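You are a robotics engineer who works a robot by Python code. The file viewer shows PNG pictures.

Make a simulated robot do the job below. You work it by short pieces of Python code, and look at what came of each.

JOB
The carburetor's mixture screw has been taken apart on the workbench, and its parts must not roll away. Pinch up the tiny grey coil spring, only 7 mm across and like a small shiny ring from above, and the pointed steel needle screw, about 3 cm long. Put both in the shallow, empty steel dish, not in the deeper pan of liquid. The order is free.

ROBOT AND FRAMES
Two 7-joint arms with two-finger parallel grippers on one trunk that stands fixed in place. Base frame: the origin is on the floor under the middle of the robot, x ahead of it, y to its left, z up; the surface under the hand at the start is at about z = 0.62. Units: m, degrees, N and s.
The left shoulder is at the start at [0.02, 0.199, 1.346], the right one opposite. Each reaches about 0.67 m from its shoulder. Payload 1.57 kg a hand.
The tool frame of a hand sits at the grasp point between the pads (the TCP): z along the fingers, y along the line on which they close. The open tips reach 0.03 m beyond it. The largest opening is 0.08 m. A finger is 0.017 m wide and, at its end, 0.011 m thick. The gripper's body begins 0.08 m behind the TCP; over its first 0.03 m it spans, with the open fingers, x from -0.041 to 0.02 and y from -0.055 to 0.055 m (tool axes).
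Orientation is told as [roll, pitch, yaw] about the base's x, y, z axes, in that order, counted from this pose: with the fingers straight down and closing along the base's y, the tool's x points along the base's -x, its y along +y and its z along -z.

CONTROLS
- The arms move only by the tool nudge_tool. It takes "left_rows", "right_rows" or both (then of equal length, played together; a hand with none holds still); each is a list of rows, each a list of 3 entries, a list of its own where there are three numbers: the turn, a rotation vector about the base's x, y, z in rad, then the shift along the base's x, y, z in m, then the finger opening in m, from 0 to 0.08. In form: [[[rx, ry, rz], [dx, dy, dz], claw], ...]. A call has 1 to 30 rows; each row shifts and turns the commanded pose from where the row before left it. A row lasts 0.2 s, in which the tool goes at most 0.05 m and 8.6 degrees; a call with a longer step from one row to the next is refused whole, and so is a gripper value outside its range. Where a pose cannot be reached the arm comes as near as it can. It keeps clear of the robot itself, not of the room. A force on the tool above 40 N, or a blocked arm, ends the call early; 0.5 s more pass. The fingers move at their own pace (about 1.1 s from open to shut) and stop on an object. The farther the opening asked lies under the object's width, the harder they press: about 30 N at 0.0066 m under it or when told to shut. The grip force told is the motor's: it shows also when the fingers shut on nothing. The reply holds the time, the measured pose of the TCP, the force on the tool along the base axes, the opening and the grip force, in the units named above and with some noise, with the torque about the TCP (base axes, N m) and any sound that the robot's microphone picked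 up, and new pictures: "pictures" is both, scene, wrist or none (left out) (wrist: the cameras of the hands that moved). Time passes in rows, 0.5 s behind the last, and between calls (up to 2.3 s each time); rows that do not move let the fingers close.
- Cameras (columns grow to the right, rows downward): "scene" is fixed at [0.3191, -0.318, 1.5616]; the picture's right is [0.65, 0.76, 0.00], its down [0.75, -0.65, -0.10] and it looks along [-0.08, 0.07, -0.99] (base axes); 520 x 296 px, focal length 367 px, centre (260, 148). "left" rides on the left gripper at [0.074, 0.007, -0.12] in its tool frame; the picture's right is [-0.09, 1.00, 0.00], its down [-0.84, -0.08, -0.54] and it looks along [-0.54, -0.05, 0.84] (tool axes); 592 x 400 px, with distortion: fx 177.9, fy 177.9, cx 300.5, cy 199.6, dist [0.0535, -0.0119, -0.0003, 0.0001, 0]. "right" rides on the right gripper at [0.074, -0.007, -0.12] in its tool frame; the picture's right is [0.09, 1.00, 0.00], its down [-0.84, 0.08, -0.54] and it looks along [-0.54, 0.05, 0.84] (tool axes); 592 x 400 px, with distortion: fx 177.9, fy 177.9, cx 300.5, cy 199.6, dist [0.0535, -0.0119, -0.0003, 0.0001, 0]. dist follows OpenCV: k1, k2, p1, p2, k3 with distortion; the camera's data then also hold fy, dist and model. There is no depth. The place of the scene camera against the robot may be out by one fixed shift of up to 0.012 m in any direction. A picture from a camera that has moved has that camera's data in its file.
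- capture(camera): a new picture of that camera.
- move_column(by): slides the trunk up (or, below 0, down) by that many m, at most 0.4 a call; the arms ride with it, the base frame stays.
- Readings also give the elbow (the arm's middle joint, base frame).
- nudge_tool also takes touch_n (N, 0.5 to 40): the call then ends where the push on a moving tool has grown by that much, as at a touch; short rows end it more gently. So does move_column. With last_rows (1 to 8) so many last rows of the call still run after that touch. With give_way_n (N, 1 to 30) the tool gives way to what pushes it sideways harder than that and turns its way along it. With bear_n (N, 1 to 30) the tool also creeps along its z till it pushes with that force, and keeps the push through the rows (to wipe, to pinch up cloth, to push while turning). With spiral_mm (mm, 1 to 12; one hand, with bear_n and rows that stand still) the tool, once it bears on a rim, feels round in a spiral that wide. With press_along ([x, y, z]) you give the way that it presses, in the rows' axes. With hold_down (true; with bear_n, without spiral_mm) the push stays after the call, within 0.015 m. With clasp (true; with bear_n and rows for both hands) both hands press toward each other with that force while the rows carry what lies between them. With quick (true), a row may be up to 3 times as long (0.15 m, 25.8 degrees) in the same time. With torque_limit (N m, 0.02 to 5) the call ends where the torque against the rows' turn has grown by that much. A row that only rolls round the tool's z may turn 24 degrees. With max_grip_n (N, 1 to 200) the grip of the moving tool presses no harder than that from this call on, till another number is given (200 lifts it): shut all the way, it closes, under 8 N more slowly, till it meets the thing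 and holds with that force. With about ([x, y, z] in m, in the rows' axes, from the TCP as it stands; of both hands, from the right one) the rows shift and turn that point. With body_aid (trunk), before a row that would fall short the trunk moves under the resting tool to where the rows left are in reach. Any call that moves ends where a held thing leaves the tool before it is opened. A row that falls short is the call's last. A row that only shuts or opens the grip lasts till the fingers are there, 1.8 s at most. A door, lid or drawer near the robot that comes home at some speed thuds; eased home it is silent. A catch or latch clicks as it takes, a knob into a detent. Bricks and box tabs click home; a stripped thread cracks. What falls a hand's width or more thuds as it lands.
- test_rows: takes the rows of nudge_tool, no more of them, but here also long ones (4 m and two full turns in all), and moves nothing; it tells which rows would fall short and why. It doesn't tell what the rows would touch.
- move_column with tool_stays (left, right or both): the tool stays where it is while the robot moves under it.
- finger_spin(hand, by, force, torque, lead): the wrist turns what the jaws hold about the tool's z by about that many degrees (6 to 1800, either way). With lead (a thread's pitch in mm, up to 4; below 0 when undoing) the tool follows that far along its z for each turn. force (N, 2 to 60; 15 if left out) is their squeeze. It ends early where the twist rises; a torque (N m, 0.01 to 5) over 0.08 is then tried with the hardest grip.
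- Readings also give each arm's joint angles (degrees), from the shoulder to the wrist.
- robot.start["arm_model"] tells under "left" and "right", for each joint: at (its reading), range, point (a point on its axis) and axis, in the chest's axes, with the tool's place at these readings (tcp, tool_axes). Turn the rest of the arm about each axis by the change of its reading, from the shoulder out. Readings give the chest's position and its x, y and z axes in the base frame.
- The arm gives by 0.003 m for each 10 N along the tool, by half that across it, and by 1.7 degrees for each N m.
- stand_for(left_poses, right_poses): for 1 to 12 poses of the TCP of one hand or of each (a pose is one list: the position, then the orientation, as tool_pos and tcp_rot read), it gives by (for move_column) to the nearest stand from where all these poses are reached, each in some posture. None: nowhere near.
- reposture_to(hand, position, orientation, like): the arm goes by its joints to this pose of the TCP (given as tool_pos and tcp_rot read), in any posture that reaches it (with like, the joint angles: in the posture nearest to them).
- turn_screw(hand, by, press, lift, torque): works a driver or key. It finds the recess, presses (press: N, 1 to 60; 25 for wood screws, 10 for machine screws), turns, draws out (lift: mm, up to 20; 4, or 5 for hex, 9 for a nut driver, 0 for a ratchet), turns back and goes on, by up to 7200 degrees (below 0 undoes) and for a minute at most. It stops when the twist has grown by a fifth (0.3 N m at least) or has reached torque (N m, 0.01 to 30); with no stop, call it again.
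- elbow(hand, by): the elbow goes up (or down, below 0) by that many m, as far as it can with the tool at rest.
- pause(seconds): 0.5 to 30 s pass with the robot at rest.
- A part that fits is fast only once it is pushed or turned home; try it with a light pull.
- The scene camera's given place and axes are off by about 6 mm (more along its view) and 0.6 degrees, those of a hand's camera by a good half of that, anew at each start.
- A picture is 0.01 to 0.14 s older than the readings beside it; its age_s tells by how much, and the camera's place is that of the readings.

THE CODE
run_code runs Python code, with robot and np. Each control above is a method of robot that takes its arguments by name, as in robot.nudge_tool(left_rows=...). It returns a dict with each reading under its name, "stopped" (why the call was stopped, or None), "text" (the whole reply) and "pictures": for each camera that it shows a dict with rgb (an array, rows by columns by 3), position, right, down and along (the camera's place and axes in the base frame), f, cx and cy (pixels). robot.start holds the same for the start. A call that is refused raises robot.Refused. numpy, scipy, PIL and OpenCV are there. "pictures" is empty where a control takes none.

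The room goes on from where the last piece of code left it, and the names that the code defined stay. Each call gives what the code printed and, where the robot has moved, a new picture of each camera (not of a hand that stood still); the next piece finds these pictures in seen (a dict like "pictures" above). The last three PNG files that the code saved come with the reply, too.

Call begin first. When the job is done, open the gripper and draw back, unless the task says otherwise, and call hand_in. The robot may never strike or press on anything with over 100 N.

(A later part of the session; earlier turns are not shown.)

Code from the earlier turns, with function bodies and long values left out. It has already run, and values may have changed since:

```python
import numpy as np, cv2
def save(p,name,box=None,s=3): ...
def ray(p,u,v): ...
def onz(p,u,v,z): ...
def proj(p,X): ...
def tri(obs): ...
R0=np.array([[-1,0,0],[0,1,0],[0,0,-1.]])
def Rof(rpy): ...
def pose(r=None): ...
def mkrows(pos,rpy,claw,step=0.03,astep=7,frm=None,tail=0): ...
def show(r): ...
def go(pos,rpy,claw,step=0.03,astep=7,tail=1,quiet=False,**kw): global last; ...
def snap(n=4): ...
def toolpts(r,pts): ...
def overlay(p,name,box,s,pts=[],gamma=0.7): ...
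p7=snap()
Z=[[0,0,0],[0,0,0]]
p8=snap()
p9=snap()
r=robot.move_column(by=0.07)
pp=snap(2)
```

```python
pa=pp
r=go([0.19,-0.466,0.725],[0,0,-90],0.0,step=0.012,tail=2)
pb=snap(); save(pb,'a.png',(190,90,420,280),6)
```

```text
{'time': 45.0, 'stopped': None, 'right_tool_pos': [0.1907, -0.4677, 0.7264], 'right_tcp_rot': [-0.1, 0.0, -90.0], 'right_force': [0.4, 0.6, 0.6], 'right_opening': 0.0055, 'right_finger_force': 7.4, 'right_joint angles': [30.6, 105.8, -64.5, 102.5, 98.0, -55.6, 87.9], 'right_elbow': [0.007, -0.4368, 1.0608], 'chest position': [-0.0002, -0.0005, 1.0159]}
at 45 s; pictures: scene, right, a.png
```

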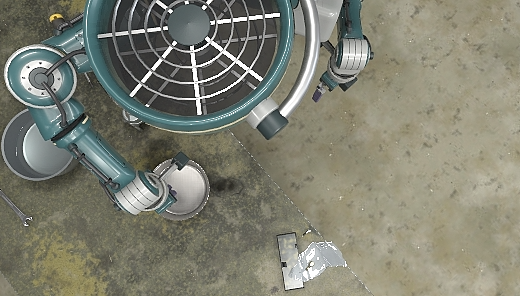

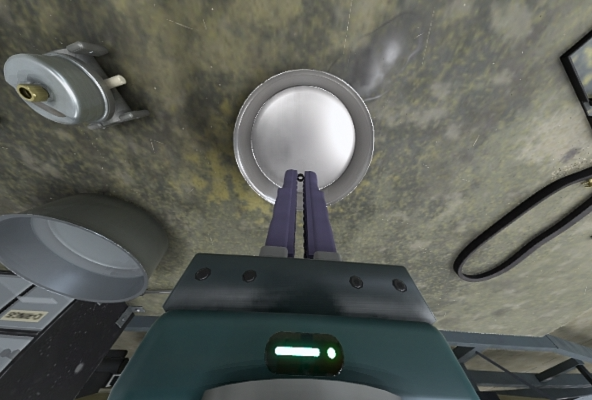

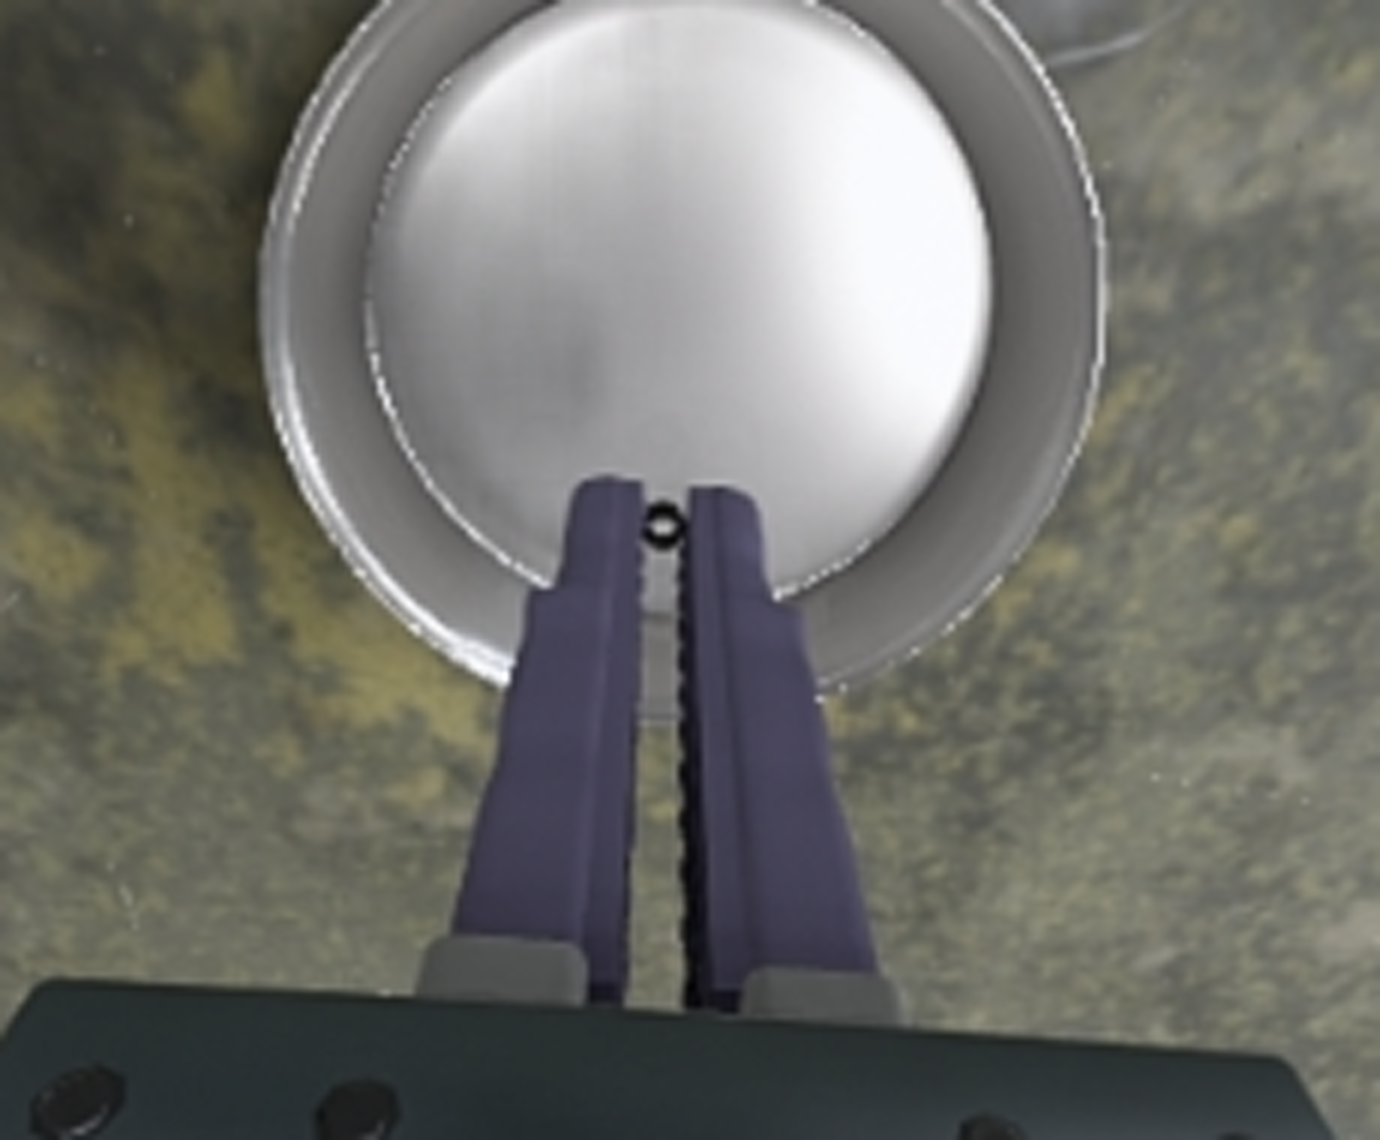

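```python
P=[onz(pb,u+1,v+1.5,0.623) for u,v in [(251,140),(355,137),(303,86),(299,192)]]
print(np.array(P)); 
dc=np.array([(P[0][0]+P[1][0])/2,(P[2][1]+P[3][1])/2]); print(dc)
r=go([dc[0]-0.018,dc[1],0.668],[0,0,-90],0.0,step=0.008,tail=2,touch_n=4)
if not r['stopped']:
    r=robot.nudge_tool(right_rows=[[[0,0,0],[0,0,-0.0008],0.0]]*24,touch_n=2); last=r; show(r)
pc=snap(); overlay(pc,'a.png',(260,135,345,205),12,gamma=1)
```

```text
[[ 0.1302 -0.4586  0.623 ]
 [ 0.2564 -0.4434  0.623 ]
 [ 0.1881 -0.3976  0.623 ]
 [ 0.1956 -0.527   0.623 ]]
[ 0.1933 -0.4623]
{'time': 48.0, 'stopped': None, 'right_tool_pos': [0.1757, -0.4613, 0.6657], 'right_tcp_rot': [-0.1, 0.0, -90.0], 'right_force': [-0.7, -0.6, -0.3], 'right_opening': 0.0055, 'right_finger_force': 7.2, 'right_joint angles': [25.9, 99.8, -71.4, 100.2, 92.1, -44.2, 91.4], 'right_elbow': [0.0216, -0.4381, 1.034], 'chest position': [-0.0002, -0.0005, 1.0159]}
{'time': 49.4, 'stopped': "stopped in row 4 (right hand): the force on the tool changed by as much as was asked; the commanded pose now lies on the row's line, as far along as the tool got", 'right_tool_pos': [0.1749, -0.4617, 0.665], 'right_tcp_rot': [-0.1, 0.0, -90.0], 'right_force': [0.5, 0.6, 0.4], 'right_opening': 0.0055, 'right_finger_force': 6.9, 'right_joint angles': [25.8, 99.6, -71.4, 100.0, 92.1, -44.2, 91.3], 'right_elbow': [0.0209, -0.4394, 1.0322], 'chest position': [-0.0002, -0.0005, 1.0159]}
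at 49 s; pictures: scene, right, a.png
```

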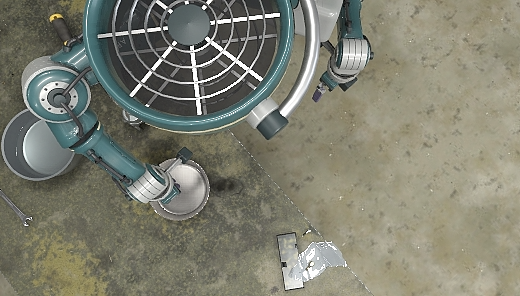

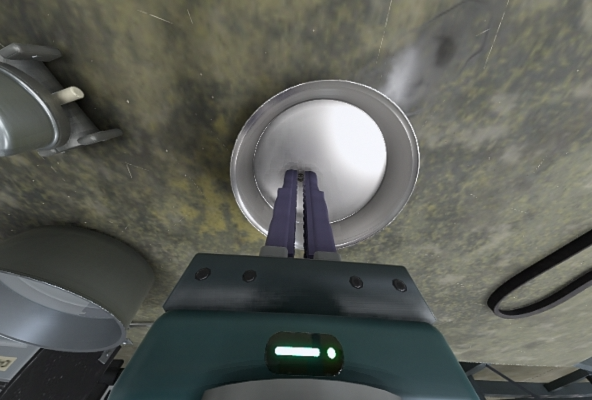

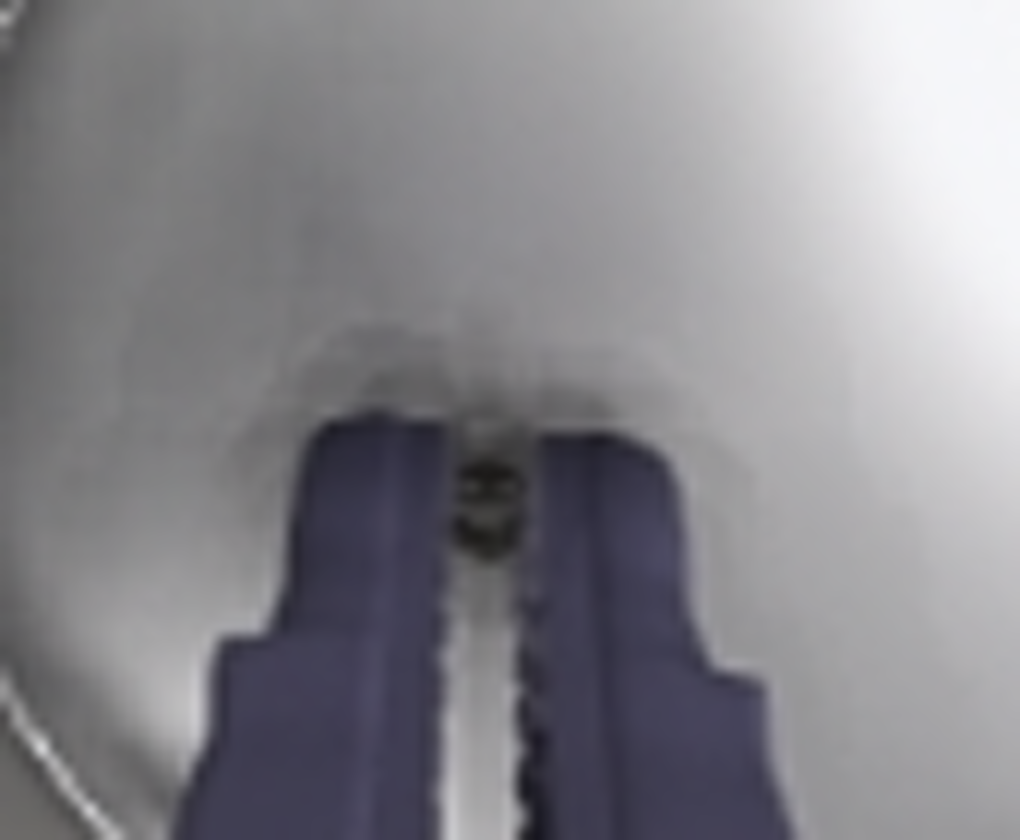

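```python
from scipy.optimize import least_squares
def circfit(obs,x0):
    def f(x):
        res=[]
        for p,pts in obs:
            for u,v in pts:
                X=onz(p,u+1,v+1.5,x[2]); res.append(np.hypot(X[0]-x[0],X[1]-x[1])-x[3])
        return np.array(res)*1000
    s=least_squares(f,x0); return s.x,np.round(s.fun,1)
save(pc,'a.png',(215,65,435,265),6)
print(circfit([(pb,[(251,140),(355,137),(303,86),(299,192)]),(pc,[(254,163),(386.5,155),(322,99.5),(335,220.5)])],[0.19,-0.46,0.625,0.06]))
r=robot.nudge_tool(right_rows=[[[0,0,0],[0,0,-0.0005],0.0]]*10,touch_n=3); last=r; show(r)
r=robot.pause(seconds=1); last=r; show(r)
```

```text
(array([ 0.1951, -0.4616,  0.6249,  0.064 ]), array([ 0.6, -0.4,  0.4,  0.4, -0.9,  0.3, -0.1, -0.2]))
{'time': 50.7, 'stopped': "stopped in row 4 (right hand): the force on the tool changed by as much as was asked; the commanded pose now lies on the row's line, as far along as the tool got", 'right_tool_pos': [0.1749, -0.4617, 0.665], 'right_tcp_rot': [-0.1, 0.0, -90.0], 'right_force': [0.3, -0.1, 0.1], 'right_opening': 0.0055, 'right_finger_force': 7.2, 'right_joint angles': [25.8, 99.6, -71.4, 100.0, 92.1, -44.2, 91.3], 'right_elbow': [0.0209, -0.4394, 1.0322], 'chest position': [-0.0002, -0.0005, 1.0159]}
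{'time': 51.7, 'stopped': None, 'right_tool_pos': [0.1749, -0.4616, 0.665], 'right_tcp_rot': [-0.1, 0.0, -90.0], 'right_force': [-0.2, 0.0, -0.5], 'right_opening': 0.0055, 'right_finger_force': 7.6, 'right_joint angles': [25.8, 99.6, -71.4, 100.0, 92.1, -44.2, 91.3], 'right_elbow': [0.0209, -0.4394, 1.0322], 'chest position': [-0.0002, -0.0005, 1.0159]}
at 52 s; pictures: scene, a.png
```

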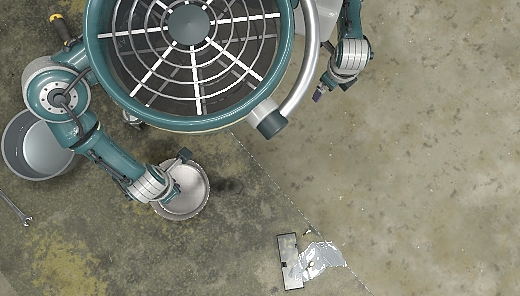

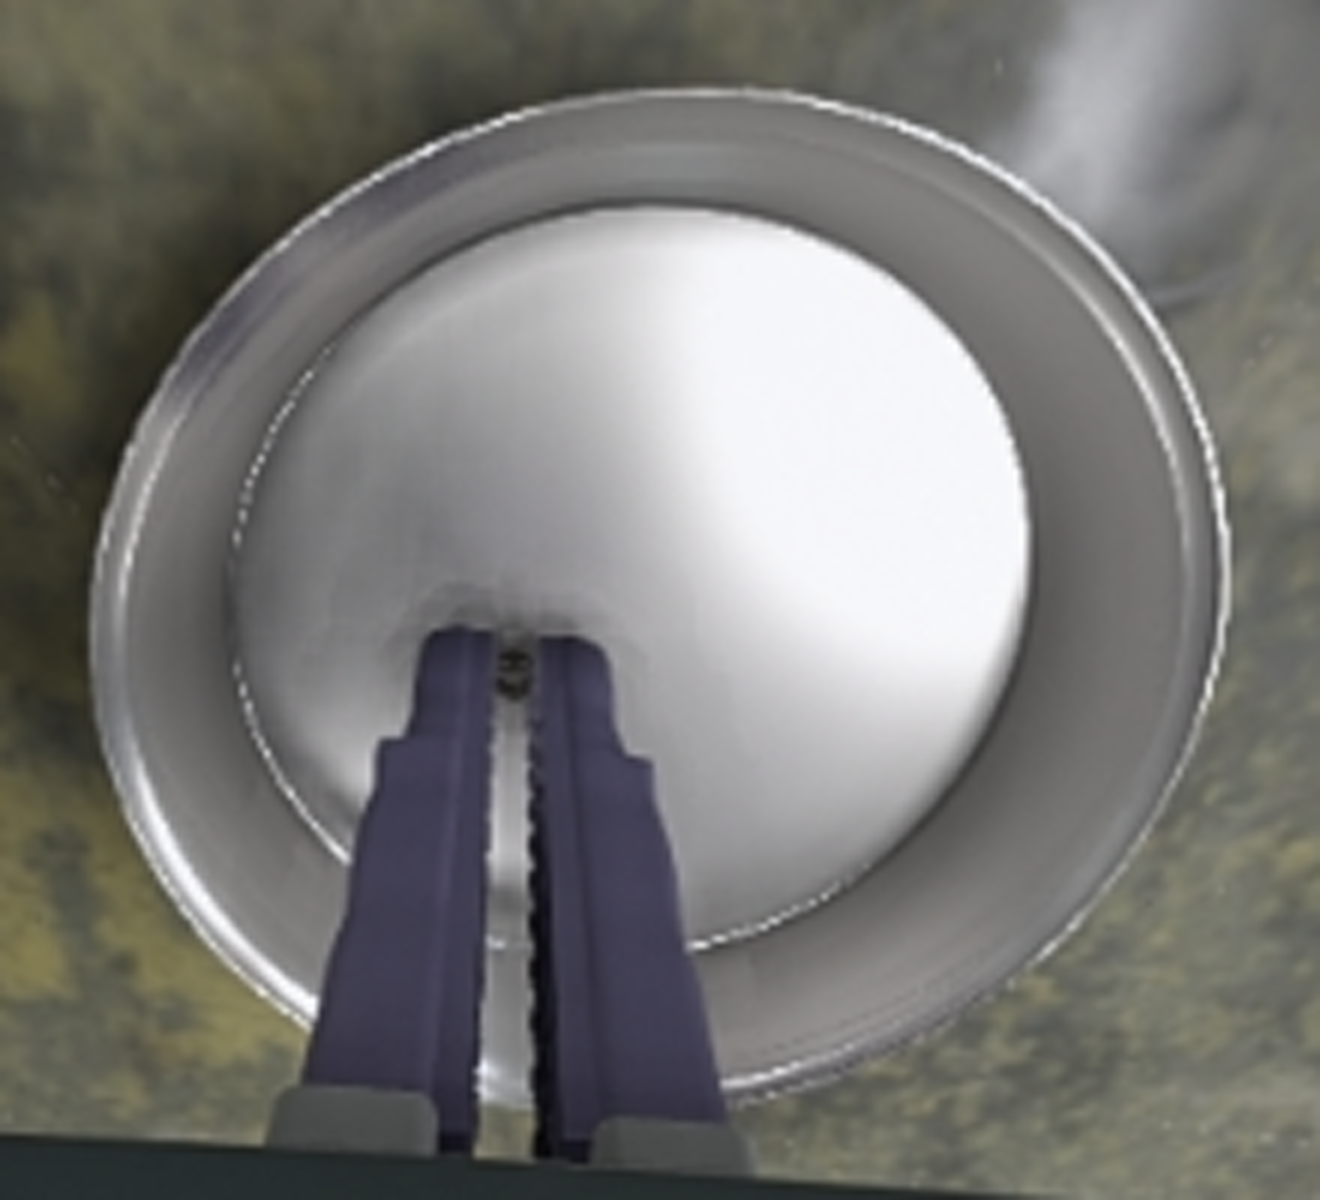

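```python
r=robot.nudge_tool(right_rows=[Z+[0.010]]*4+[Z+[0.016]]*4); last=r; show(r)
pd=snap(2); overlay(pd,'a.png',(260,135,345,205),10,gamma=1)
r=go([0.175,-0.4617,0.70],[0,0,-90],0.016,step=0.005,tail=2)
pe=snap(); save(pe,'b.png',(215,65,435,265),6)
```

```text
{'time': 54.0, 'stopped': None, 'right_tool_pos': [0.1748, -0.4615, 0.665], 'right_tcp_rot': [0.3, 0.5, -90.0], 'right_force': [0.4, -0.3, 0.0], 'right_opening': 0.0163, 'right_finger_force': 0.0, 'right_joint angles': [25.8, 99.8, -71.7, 99.9, 93.0, -43.5, 90.5], 'right_elbow': [0.0189, -0.4392, 1.0359], 'chest position': [-0.0002, -0.0005, 1.0159]}
{'time': 56.1, 'stopped': None, 'right_tool_pos': [0.1743, -0.4609, 0.7001], 'right_tcp_rot': [-0.1, -0.1, -90.0], 'right_force': [0.8, -0.2, 0.3], 'right_opening': 0.0163, 'right_finger_force': 0.0, 'right_joint angles': [27.5, 105.7, -68.9, 104.6, 95.5, -48.0, 90.0], 'right_elbow': [0.007, -0.4361, 1.0583], 'chest position': [-0.0002, -0.0005, 1.0159]}
at 56 s; pictures: scene, right, a.png, b.png
```

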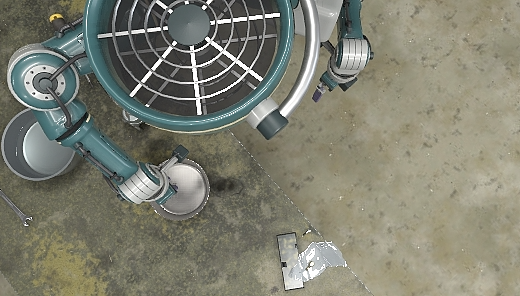

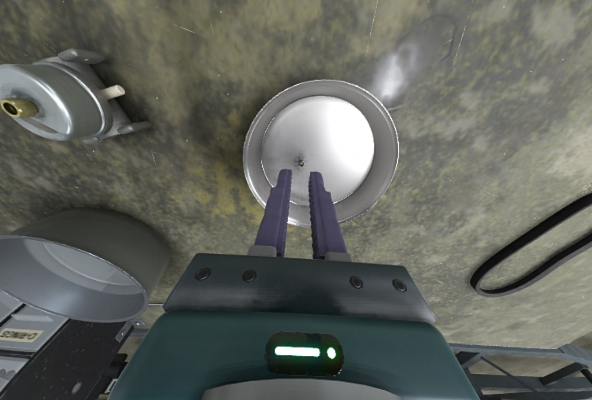

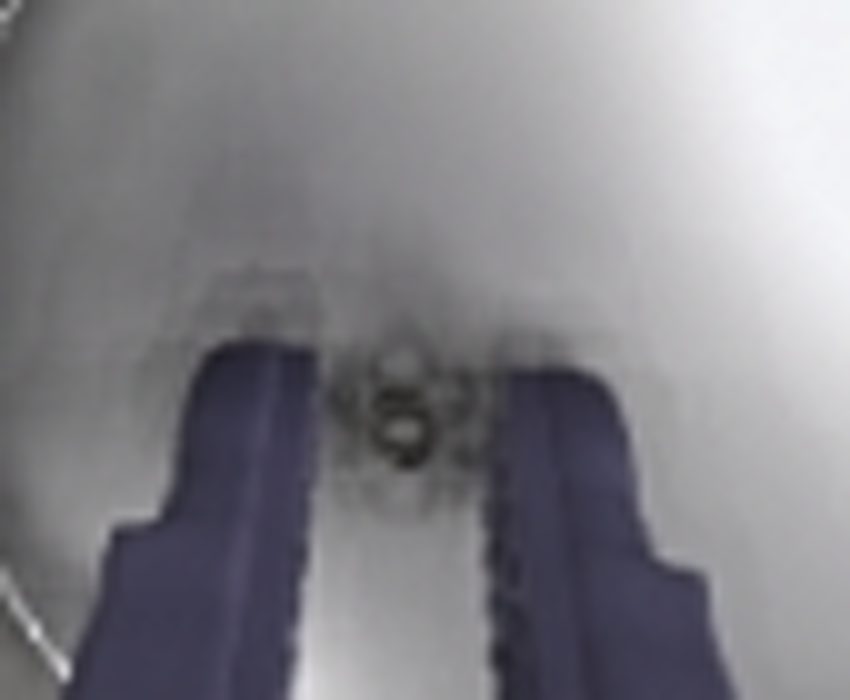

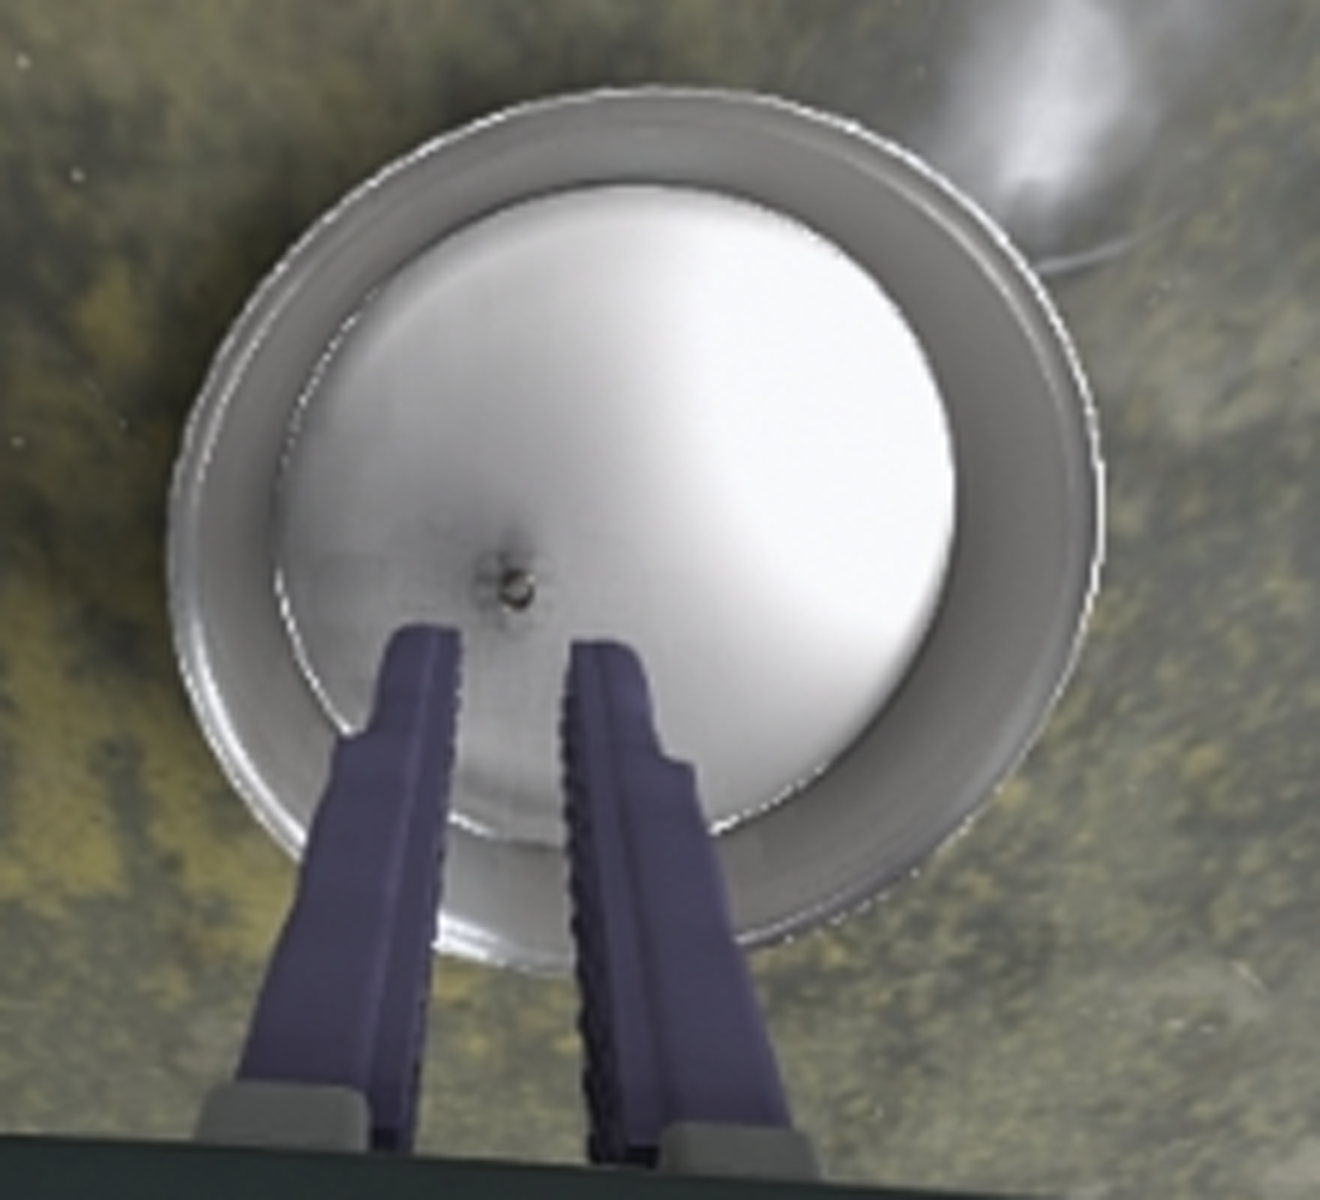

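```python
r=go([0.175,-0.461,0.73],[0,0,-90],0.02,step=0.015,tail=0,quiet=True)
r=go([0.40,-0.32,0.72],[0,0,-90],0.02,step=0.02,tail=1)
r=go([0.41,-0.31,0.69],[0,0,-90],0.02,step=0.02,tail=1,quiet=True)
r=robot.move_column(by=-0.13,tool_stays='right'); last=r; show(r)
def tcp_for(tip,rpy): return np.array(tip)-0.03*(Rof(rpy)@R0)[:,2]
for rpy in ([0,0,-90],[2,0,-90],[4,0,-90],[6,0,-90],[8,0,-90],[2,-8,-90],[4,-8,-90]):
    print(rpy,robot.test_rows(right_rows=mkrows(tcp_for([0.477,-0.29,0.621],rpy),rpy,0.02,step=0.05))['text'])
```

```text
{'time': 60.7, 'stopped': None, 'right_tool_pos': [0.3998, -0.319, 0.7194], 'right_tcp_rot': [0.0, 0.2, -90.0], 'right_force': [-0.1, -0.2, 0.2], 'right_opening': 0.0203, 'right_finger_force': 0.0, 'right_joint angles': [60.7, 47.3, -60.2, 68.8, 69.5, -89.6, 106.4], 'right_elbow': [0.1839, -0.3574, 0.9385], 'chest position': [-0.0, 0.0004, 1.0172]}
{'time': 64.1, 'stopped': None, 'right_tool_pos': [0.4104, -0.3094, 0.6916], 'right_tcp_rot': [0.2, 0.1, -89.9], 'right_force': [0.7, 0.1, -0.4], 'right_opening': 0.0203, 'right_finger_force': 0.1, 'right_joint angles': [74.7, 46.3, -58.5, 70.1, 72.7, -104.8, 108.6], 'right_elbow': [0.1992, -0.356, 0.8538], 'chest position': [-0.0, 0.0007, 0.8866]}
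[0, 0, -90] right hand would fall short: row 2 (row 2: the arm is stretched; short by 0.006 m and 0.0 degrees; no clear posture reaches the last pose from here; it does with the tool turned by [0.0, -15.0, 0.0] degrees about the base axes; with body_aid the robot looks for a place from which the rows are in reach)
[2, 0, -90] every row is in reach
[4, 0, -90] every row is in reach
[6, 0, -90] every row is in reach
[8, 0, -90] every row is in reach
[2, -8, -90] every row is in reach
[4, -8, -90] every row is in reach
at 64 s; pictures: scene, right, left
```

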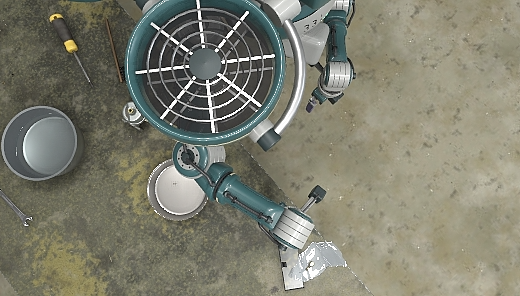

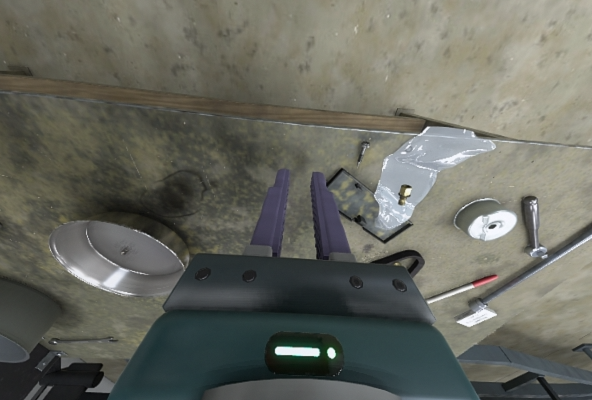

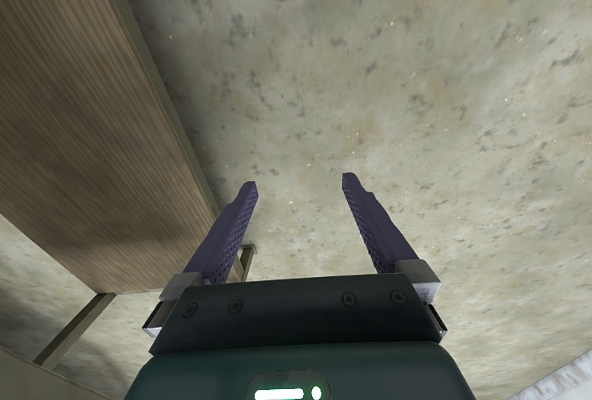

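```python
pf=snap()
rp=[4,0,-90]
r=go(tcp_for([0.476,-0.292,0.652],rp),rp,0.02,step=0.01,astep=2,tail=3,touch_n=4)
pg=snap()
overlay(pg,'a.png',(250,130,370,220),11,gamma=0.9)
overlay(p7,'b.png',(385,95,485,175),12,gamma=0.9)
```

```text
{'time': 67.5, 'stopped': None, 'right_tool_pos': [0.4743, -0.2946, 0.6802], 'right_tcp_rot': [3.9, 0.1, -90.1], 'right_force': [-0.6, 0.6, 0.2], 'right_opening': 0.0203, 'right_finger_force': 0.0, 'right_joint angles': [80.9, 29.4, -60.9, 40.1, 65.4, -95.3, 96.8], 'right_elbow': [0.24, -0.2923, 0.8657], 'chest position': [-0.0, 0.0007, 0.8866]}
at 68 s; pictures: scene, right, a.png, b.png
```

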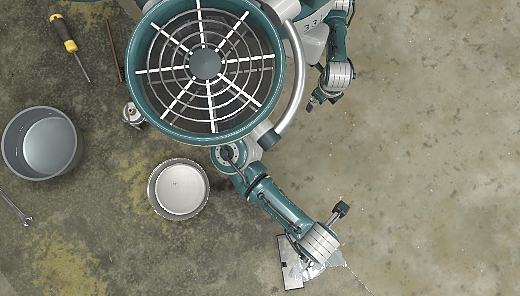

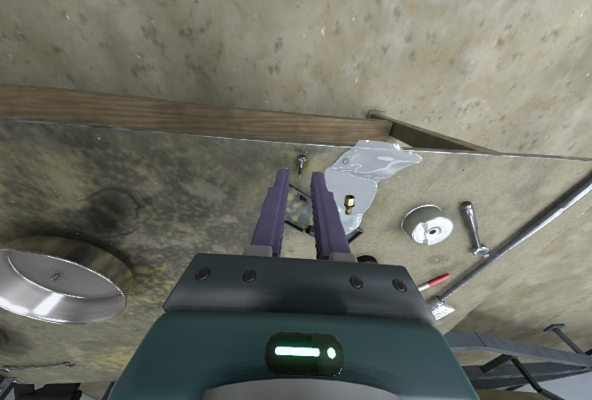

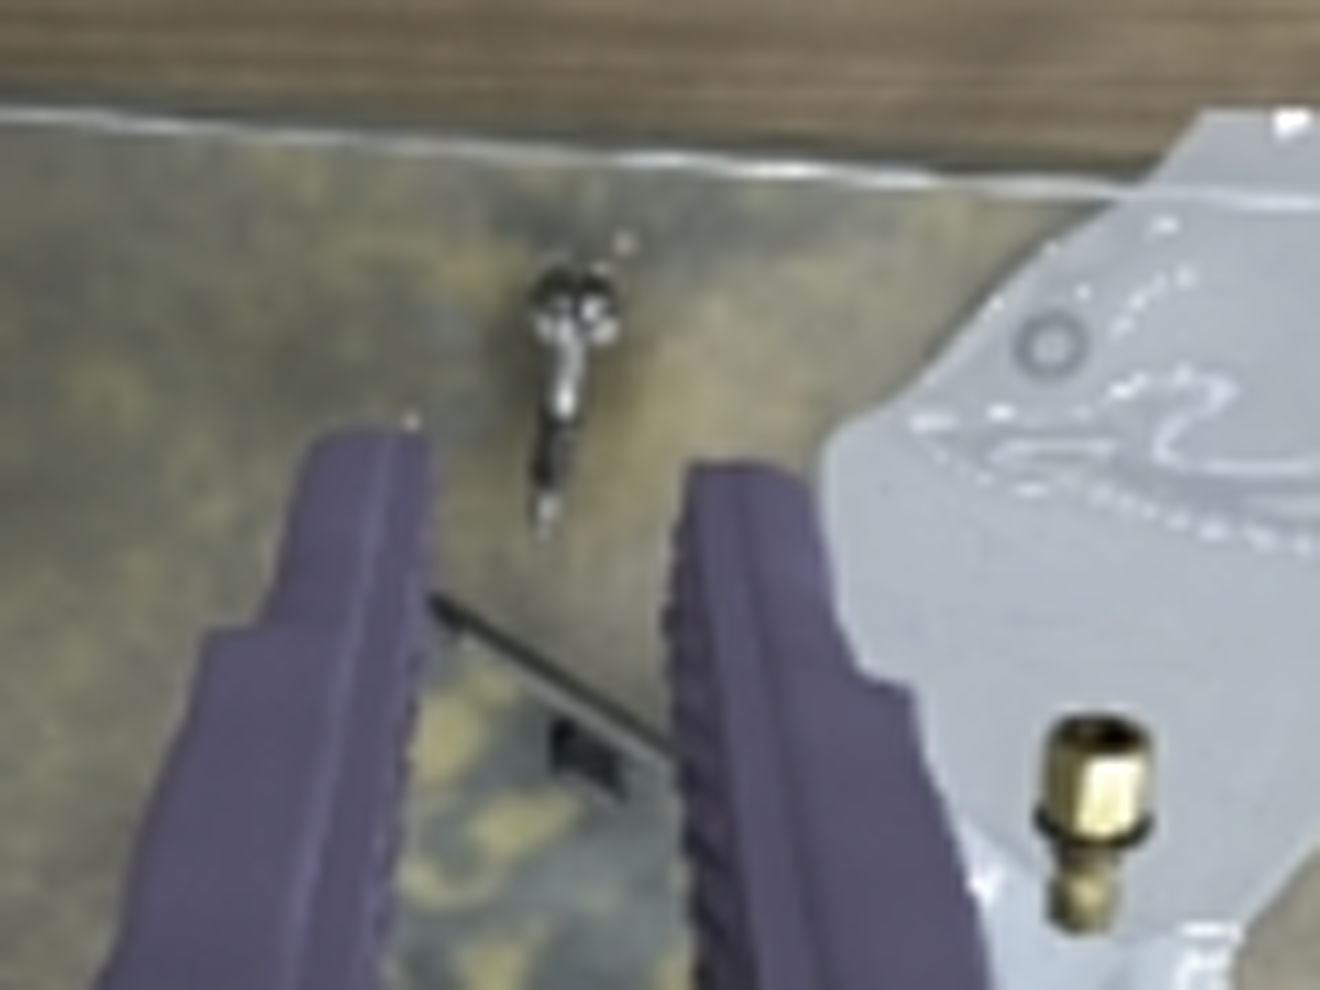

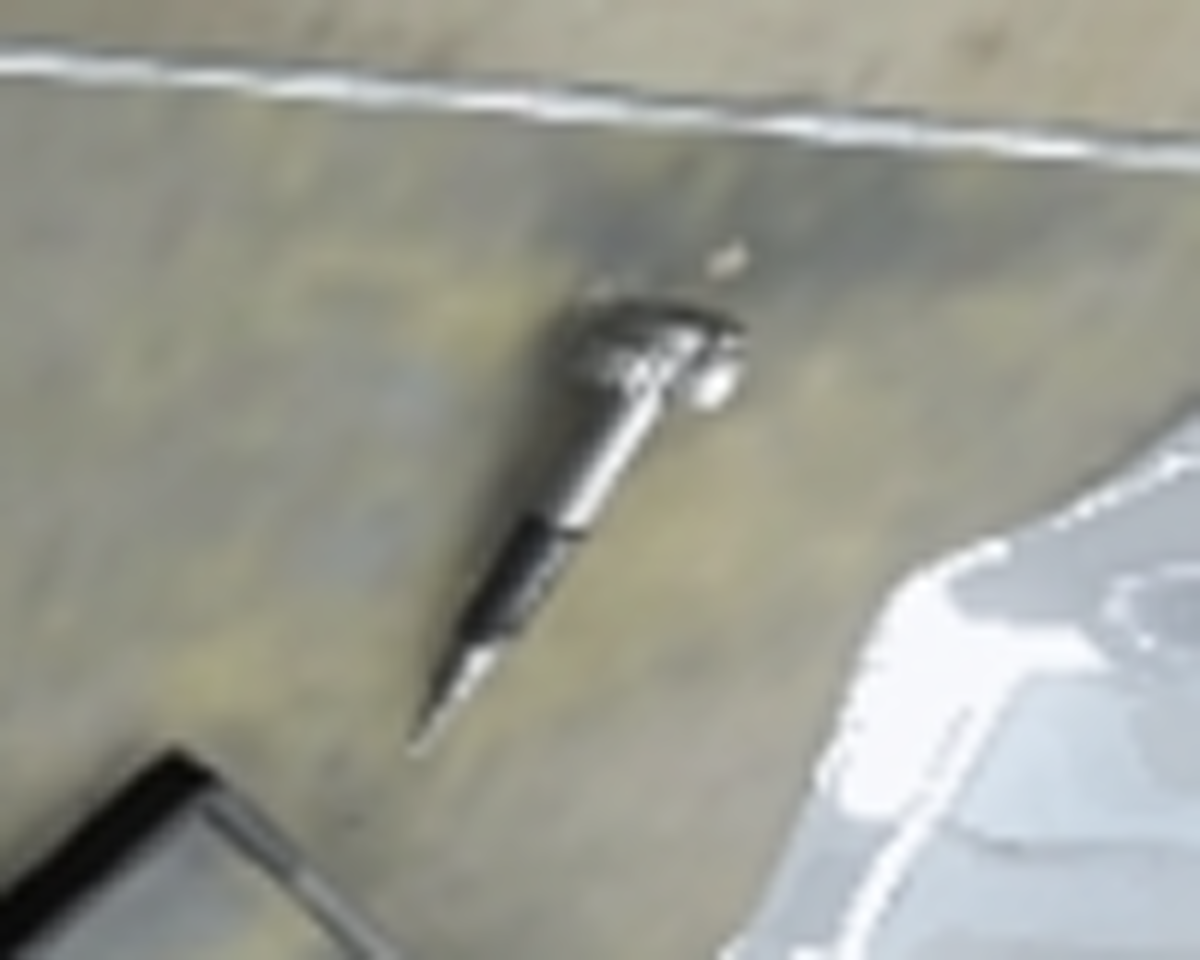

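```python
def G(x,y): return (250+(x+.5)/11-.5+1.0,130+(y+.5)/11-.5+1.3)
def H(x,y): return (385+(x+.5)/12-.5+1.0,95+(y+.5)/12-.5+1.3)
for n,a,b,z in [('head',(575,308),(660,352),0.624),('tip',(540,545),(412,757),0.6205),('thread start',(558,420),(555,527),0.623),('speck',(624,243),(727,260),0.62),('bag corner',(828,440),(905,575),0.625)]:
    print(n,onz(pg,*G(*a),z),onz(p7,*H(*b),z),tri([(pg,*G(*a)),(p7,*H(*b))]))
print('head edges',onz(pg,*G(532,308),.624),onz(pg,*G(620,312),.624))
print('tray corner',onz(p7,*H(178,748),.62))
print('edge',onz(pg,*G(590,155),.62))
print(toolpts(last,[[0,0,0.03]]))
```

```text
head [ 0.4799 -0.2852  0.624 ] [ 0.4752 -0.2849  0.624 ] (array([ 0.4803, -0.2865,  0.6179]), [array([-0.2, -0.9]), array([0.1, 1.2])])
tip [ 0.4792 -0.3119  0.6205] [ 0.4749 -0.3126  0.6205] (array([ 0.4798, -0.3149,  0.6139]), [array([-0.1, -0.2]), array([0.1, 0.3])])
thread start [ 0.4795 -0.297   0.623 ] [ 0.4749 -0.2959  0.623 ] (array([ 0.4797, -0.2981,  0.6176]), [array([-0.3, -1.1]), array([0.2, 1.4])])
speck [ 0.4844 -0.2801  0.62  ] [ 0.4794 -0.2799  0.62  ] (array([ 0.485 , -0.2813,  0.6134]), [array([-0.2, -0.9]), array([0.1, 1.2])])
bag corner [ 0.506  -0.2966  0.625 ] [ 0.4974 -0.2968  0.625 ] (array([ 0.5084, -0.3002,  0.6138]), [array([-0.2, -1.1]), array([0.2, 1.4])])
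head edges [ 0.4759 -0.2855  0.624 ] [ 0.4842 -0.2854  0.624 ]
tray corner [ 0.4585 -0.3135  0.62  ]
edge [ 0.4804 -0.2722  0.62  ]
[[ 0.4763 -0.2946  0.6503]]
at 68 s; pictures: none, as the robot has not moved
```

```python
r=go(tcp_for([0.4795,-0.2878,0.633],rp),rp,0.018,step=0.003,astep=2,tail=3,touch_n=3)
ph=snap()
print(toolpts(r,[[0,0,0.03]]))
w=0.009
tips=toolpts(r,[[sx*0.0085,sy*w,0.03] for sx in (-1,1) for sy in (-1,1)])
t0=toolpts(r,[[0,0,0.03]])[0]
overlay(ph,'a.png',(260,140,345,210),14,list(tips)+[[t0[0],t0[1],0.624]],gamma=0.9)
```

```text
{'time': 69.7, 'stopped': None, 'right_tool_pos': [0.4772, -0.2866, 0.6632], 'right_tcp_rot': [3.9, 0.1, -90.1], 'right_force': [-0.3, 0.9, -0.4], 'right_opening': 0.0183, 'right_finger_force': 0.0, 'right_joint angles': [79.3, 27.3, -61.0, 37.8, 64.7, -92.8, 96.6], 'right_elbow': [0.2396, -0.2874, 0.8572], 'chest position': [-0.0, 0.0007, 0.8866]}
[[ 0.4792 -0.2866  0.6333]]
at 70 s; pictures: scene, right, a.png
```

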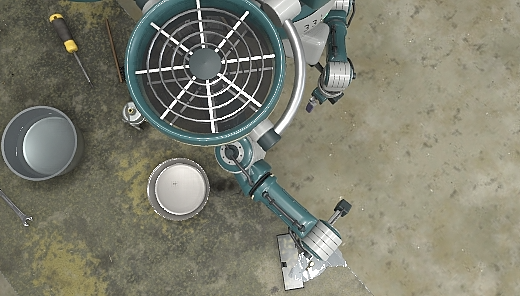

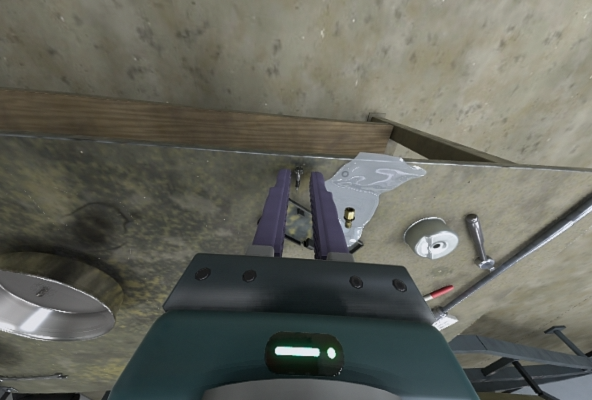

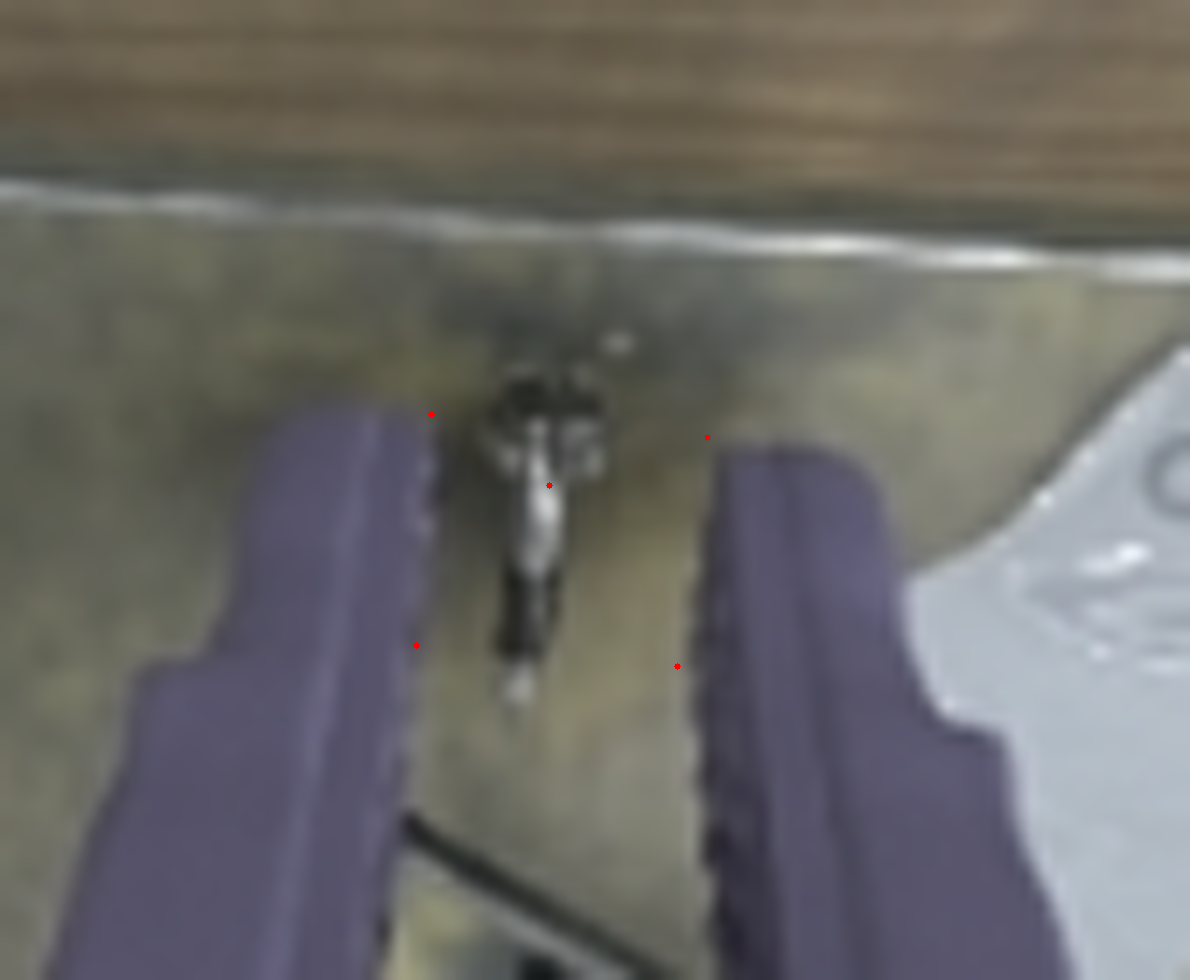

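```python
r=go(tcp_for([0.4783,-0.2856,0.625],rp),rp,0.018,step=0.002,astep=2,tail=2,touch_n=3)
print(toolpts(r,[[0,0,0.03]]))
if not r['stopped']:
    r=robot.nudge_tool(right_rows=[[[0,0,0],[0,0,-0.0005],0.018]]*14,touch_n=2); last=r; show(r)
pi_=snap()
print(toolpts(r,[[0,0,0.03]]))
tips=toolpts(r,[[sx*0.0085,sy*w,0.03] for sx in (-1,1) for sy in (-1,1)])
t0=toolpts(r,[[0,0,0.03]])[0]
overlay(pi_,'a.png',(260,140,345,210),14,list(tips)+[[t0[0],t0[1],0.624]],gamma=0.8)
```

```text
{'time': 71.3, 'stopped': None, 'right_tool_pos': [0.4777, -0.2859, 0.6547], 'right_tcp_rot': [4.0, -0.1, -89.6], 'right_force': [-0.6, -0.3, 1.0], 'right_opening': 0.0183, 'right_finger_force': 0.1, 'right_joint angles': [78.0, 27.6, -60.9, 38.5, 64.5, -91.8, 96.5], 'right_elbow': [0.2386, -0.2886, 0.8554], 'chest position': [-0.0, 0.0007, 0.8866]}
[[ 0.4798 -0.2859  0.6248]]
{'time': 73.7, 'stopped': "stopped in row 9 (right hand): the force on the tool changed by as much as was asked; the commanded pose now lies on the row's line, as far along as the tool got", 'right_tool_pos': [0.4767, -0.2864, 0.6506], 'right_tcp_rot': [4.0, -0.1, -89.6], 'right_force': [0.2, 0.6, 0.6], 'right_opening': 0.0183, 'right_finger_force': 0.1, 'right_joint angles': [77.6, 27.4, -60.9, 38.3, 64.4, -91.4, 96.5], 'right_elbow': [0.2401, -0.2886, 0.8508], 'chest position': [-0.0, 0.0008, 0.8866]}
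[[ 0.4788 -0.2864  0.6207]]
at 74 s; pictures: scene, right, a.png
```

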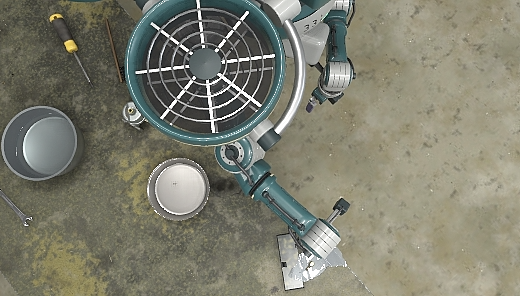

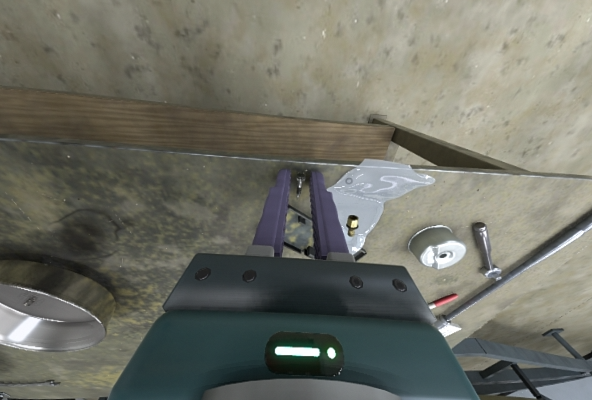

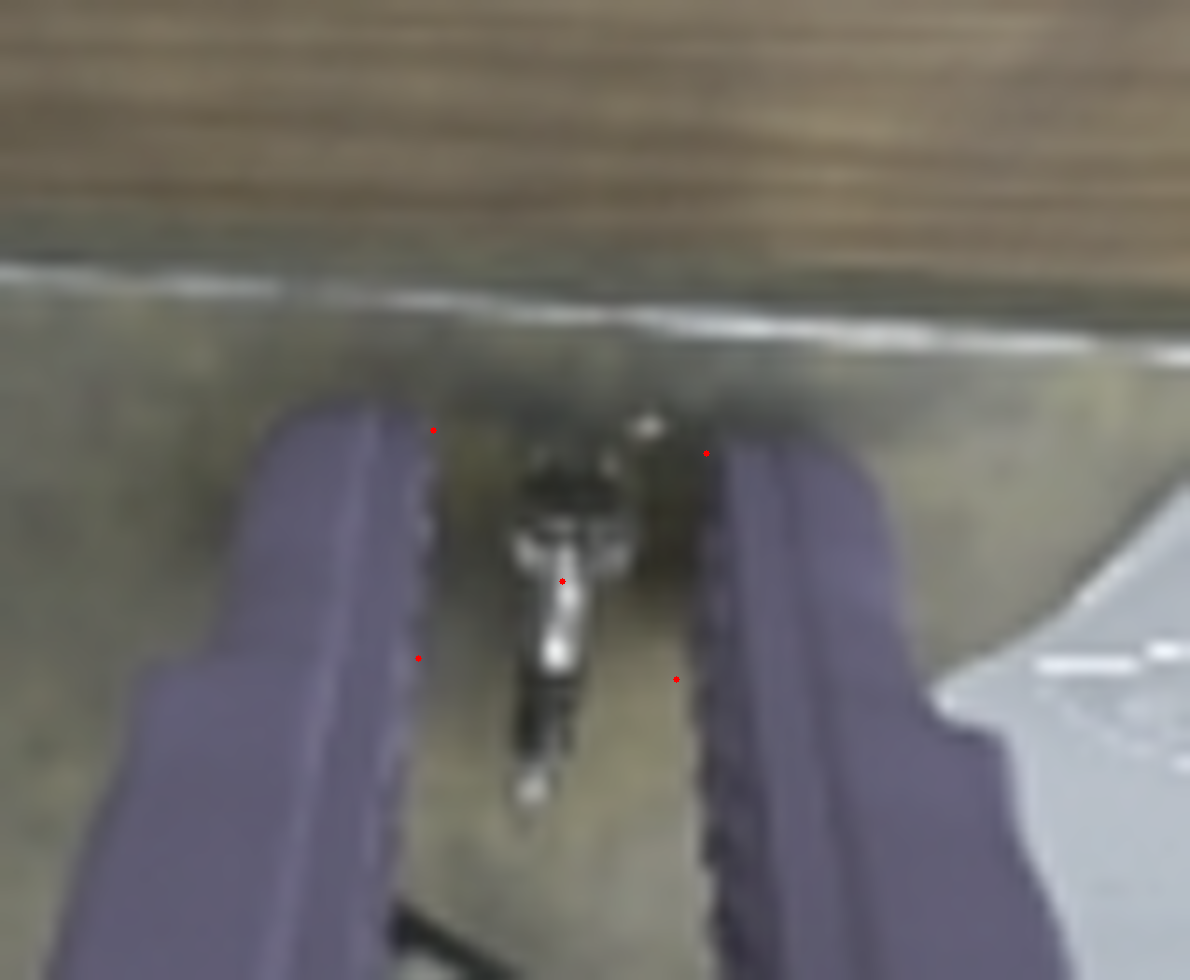

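```python
r=robot.nudge_tool(right_rows=[Z+[0.013]]*3,max_grip_n=7); last=r; show(r)
r=robot.nudge_tool(right_rows=[Z+[0.0]]*8,max_grip_n=7); last=r; show(r)
pj=snap()
overlay(pj,'a.png',(260,140,345,210),14,gamma=0.8)
```

```text
{'time': 75.7, 'stopped': None, 'right_tool_pos': [0.4758, -0.2866, 0.651], 'right_tcp_rot': [4.4, -0.3, -89.6], 'right_force': [0.0, 0.0, 0.4], 'right_opening': 0.0142, 'right_finger_force': 0.0, 'right_joint angles': [77.0, 28.5, -60.8, 40.9, 64.3, -91.5, 97.8], 'right_elbow': [0.2413, -0.291, 0.8494], 'chest position': [-0.0001, 0.0006, 0.8866]}
{'time': 78.0, 'stopped': None, 'right_tool_pos': [0.4762, -0.2865, 0.651], 'right_tcp_rot': [4.0, -0.2, -89.6], 'right_force': [-0.1, -0.2, -1.2], 'right_opening': 0.0082, 'right_finger_force': 4.0, 'right_joint angles': [77.4, 27.9, -60.8, 39.3, 64.4, -91.5, 96.9], 'right_elbow': [0.2396, -0.2914, 0.8528], 'chest position': [-0.0, 0.0007, 0.8866]}
at 78 s; pictures: scene, right, a.png
```

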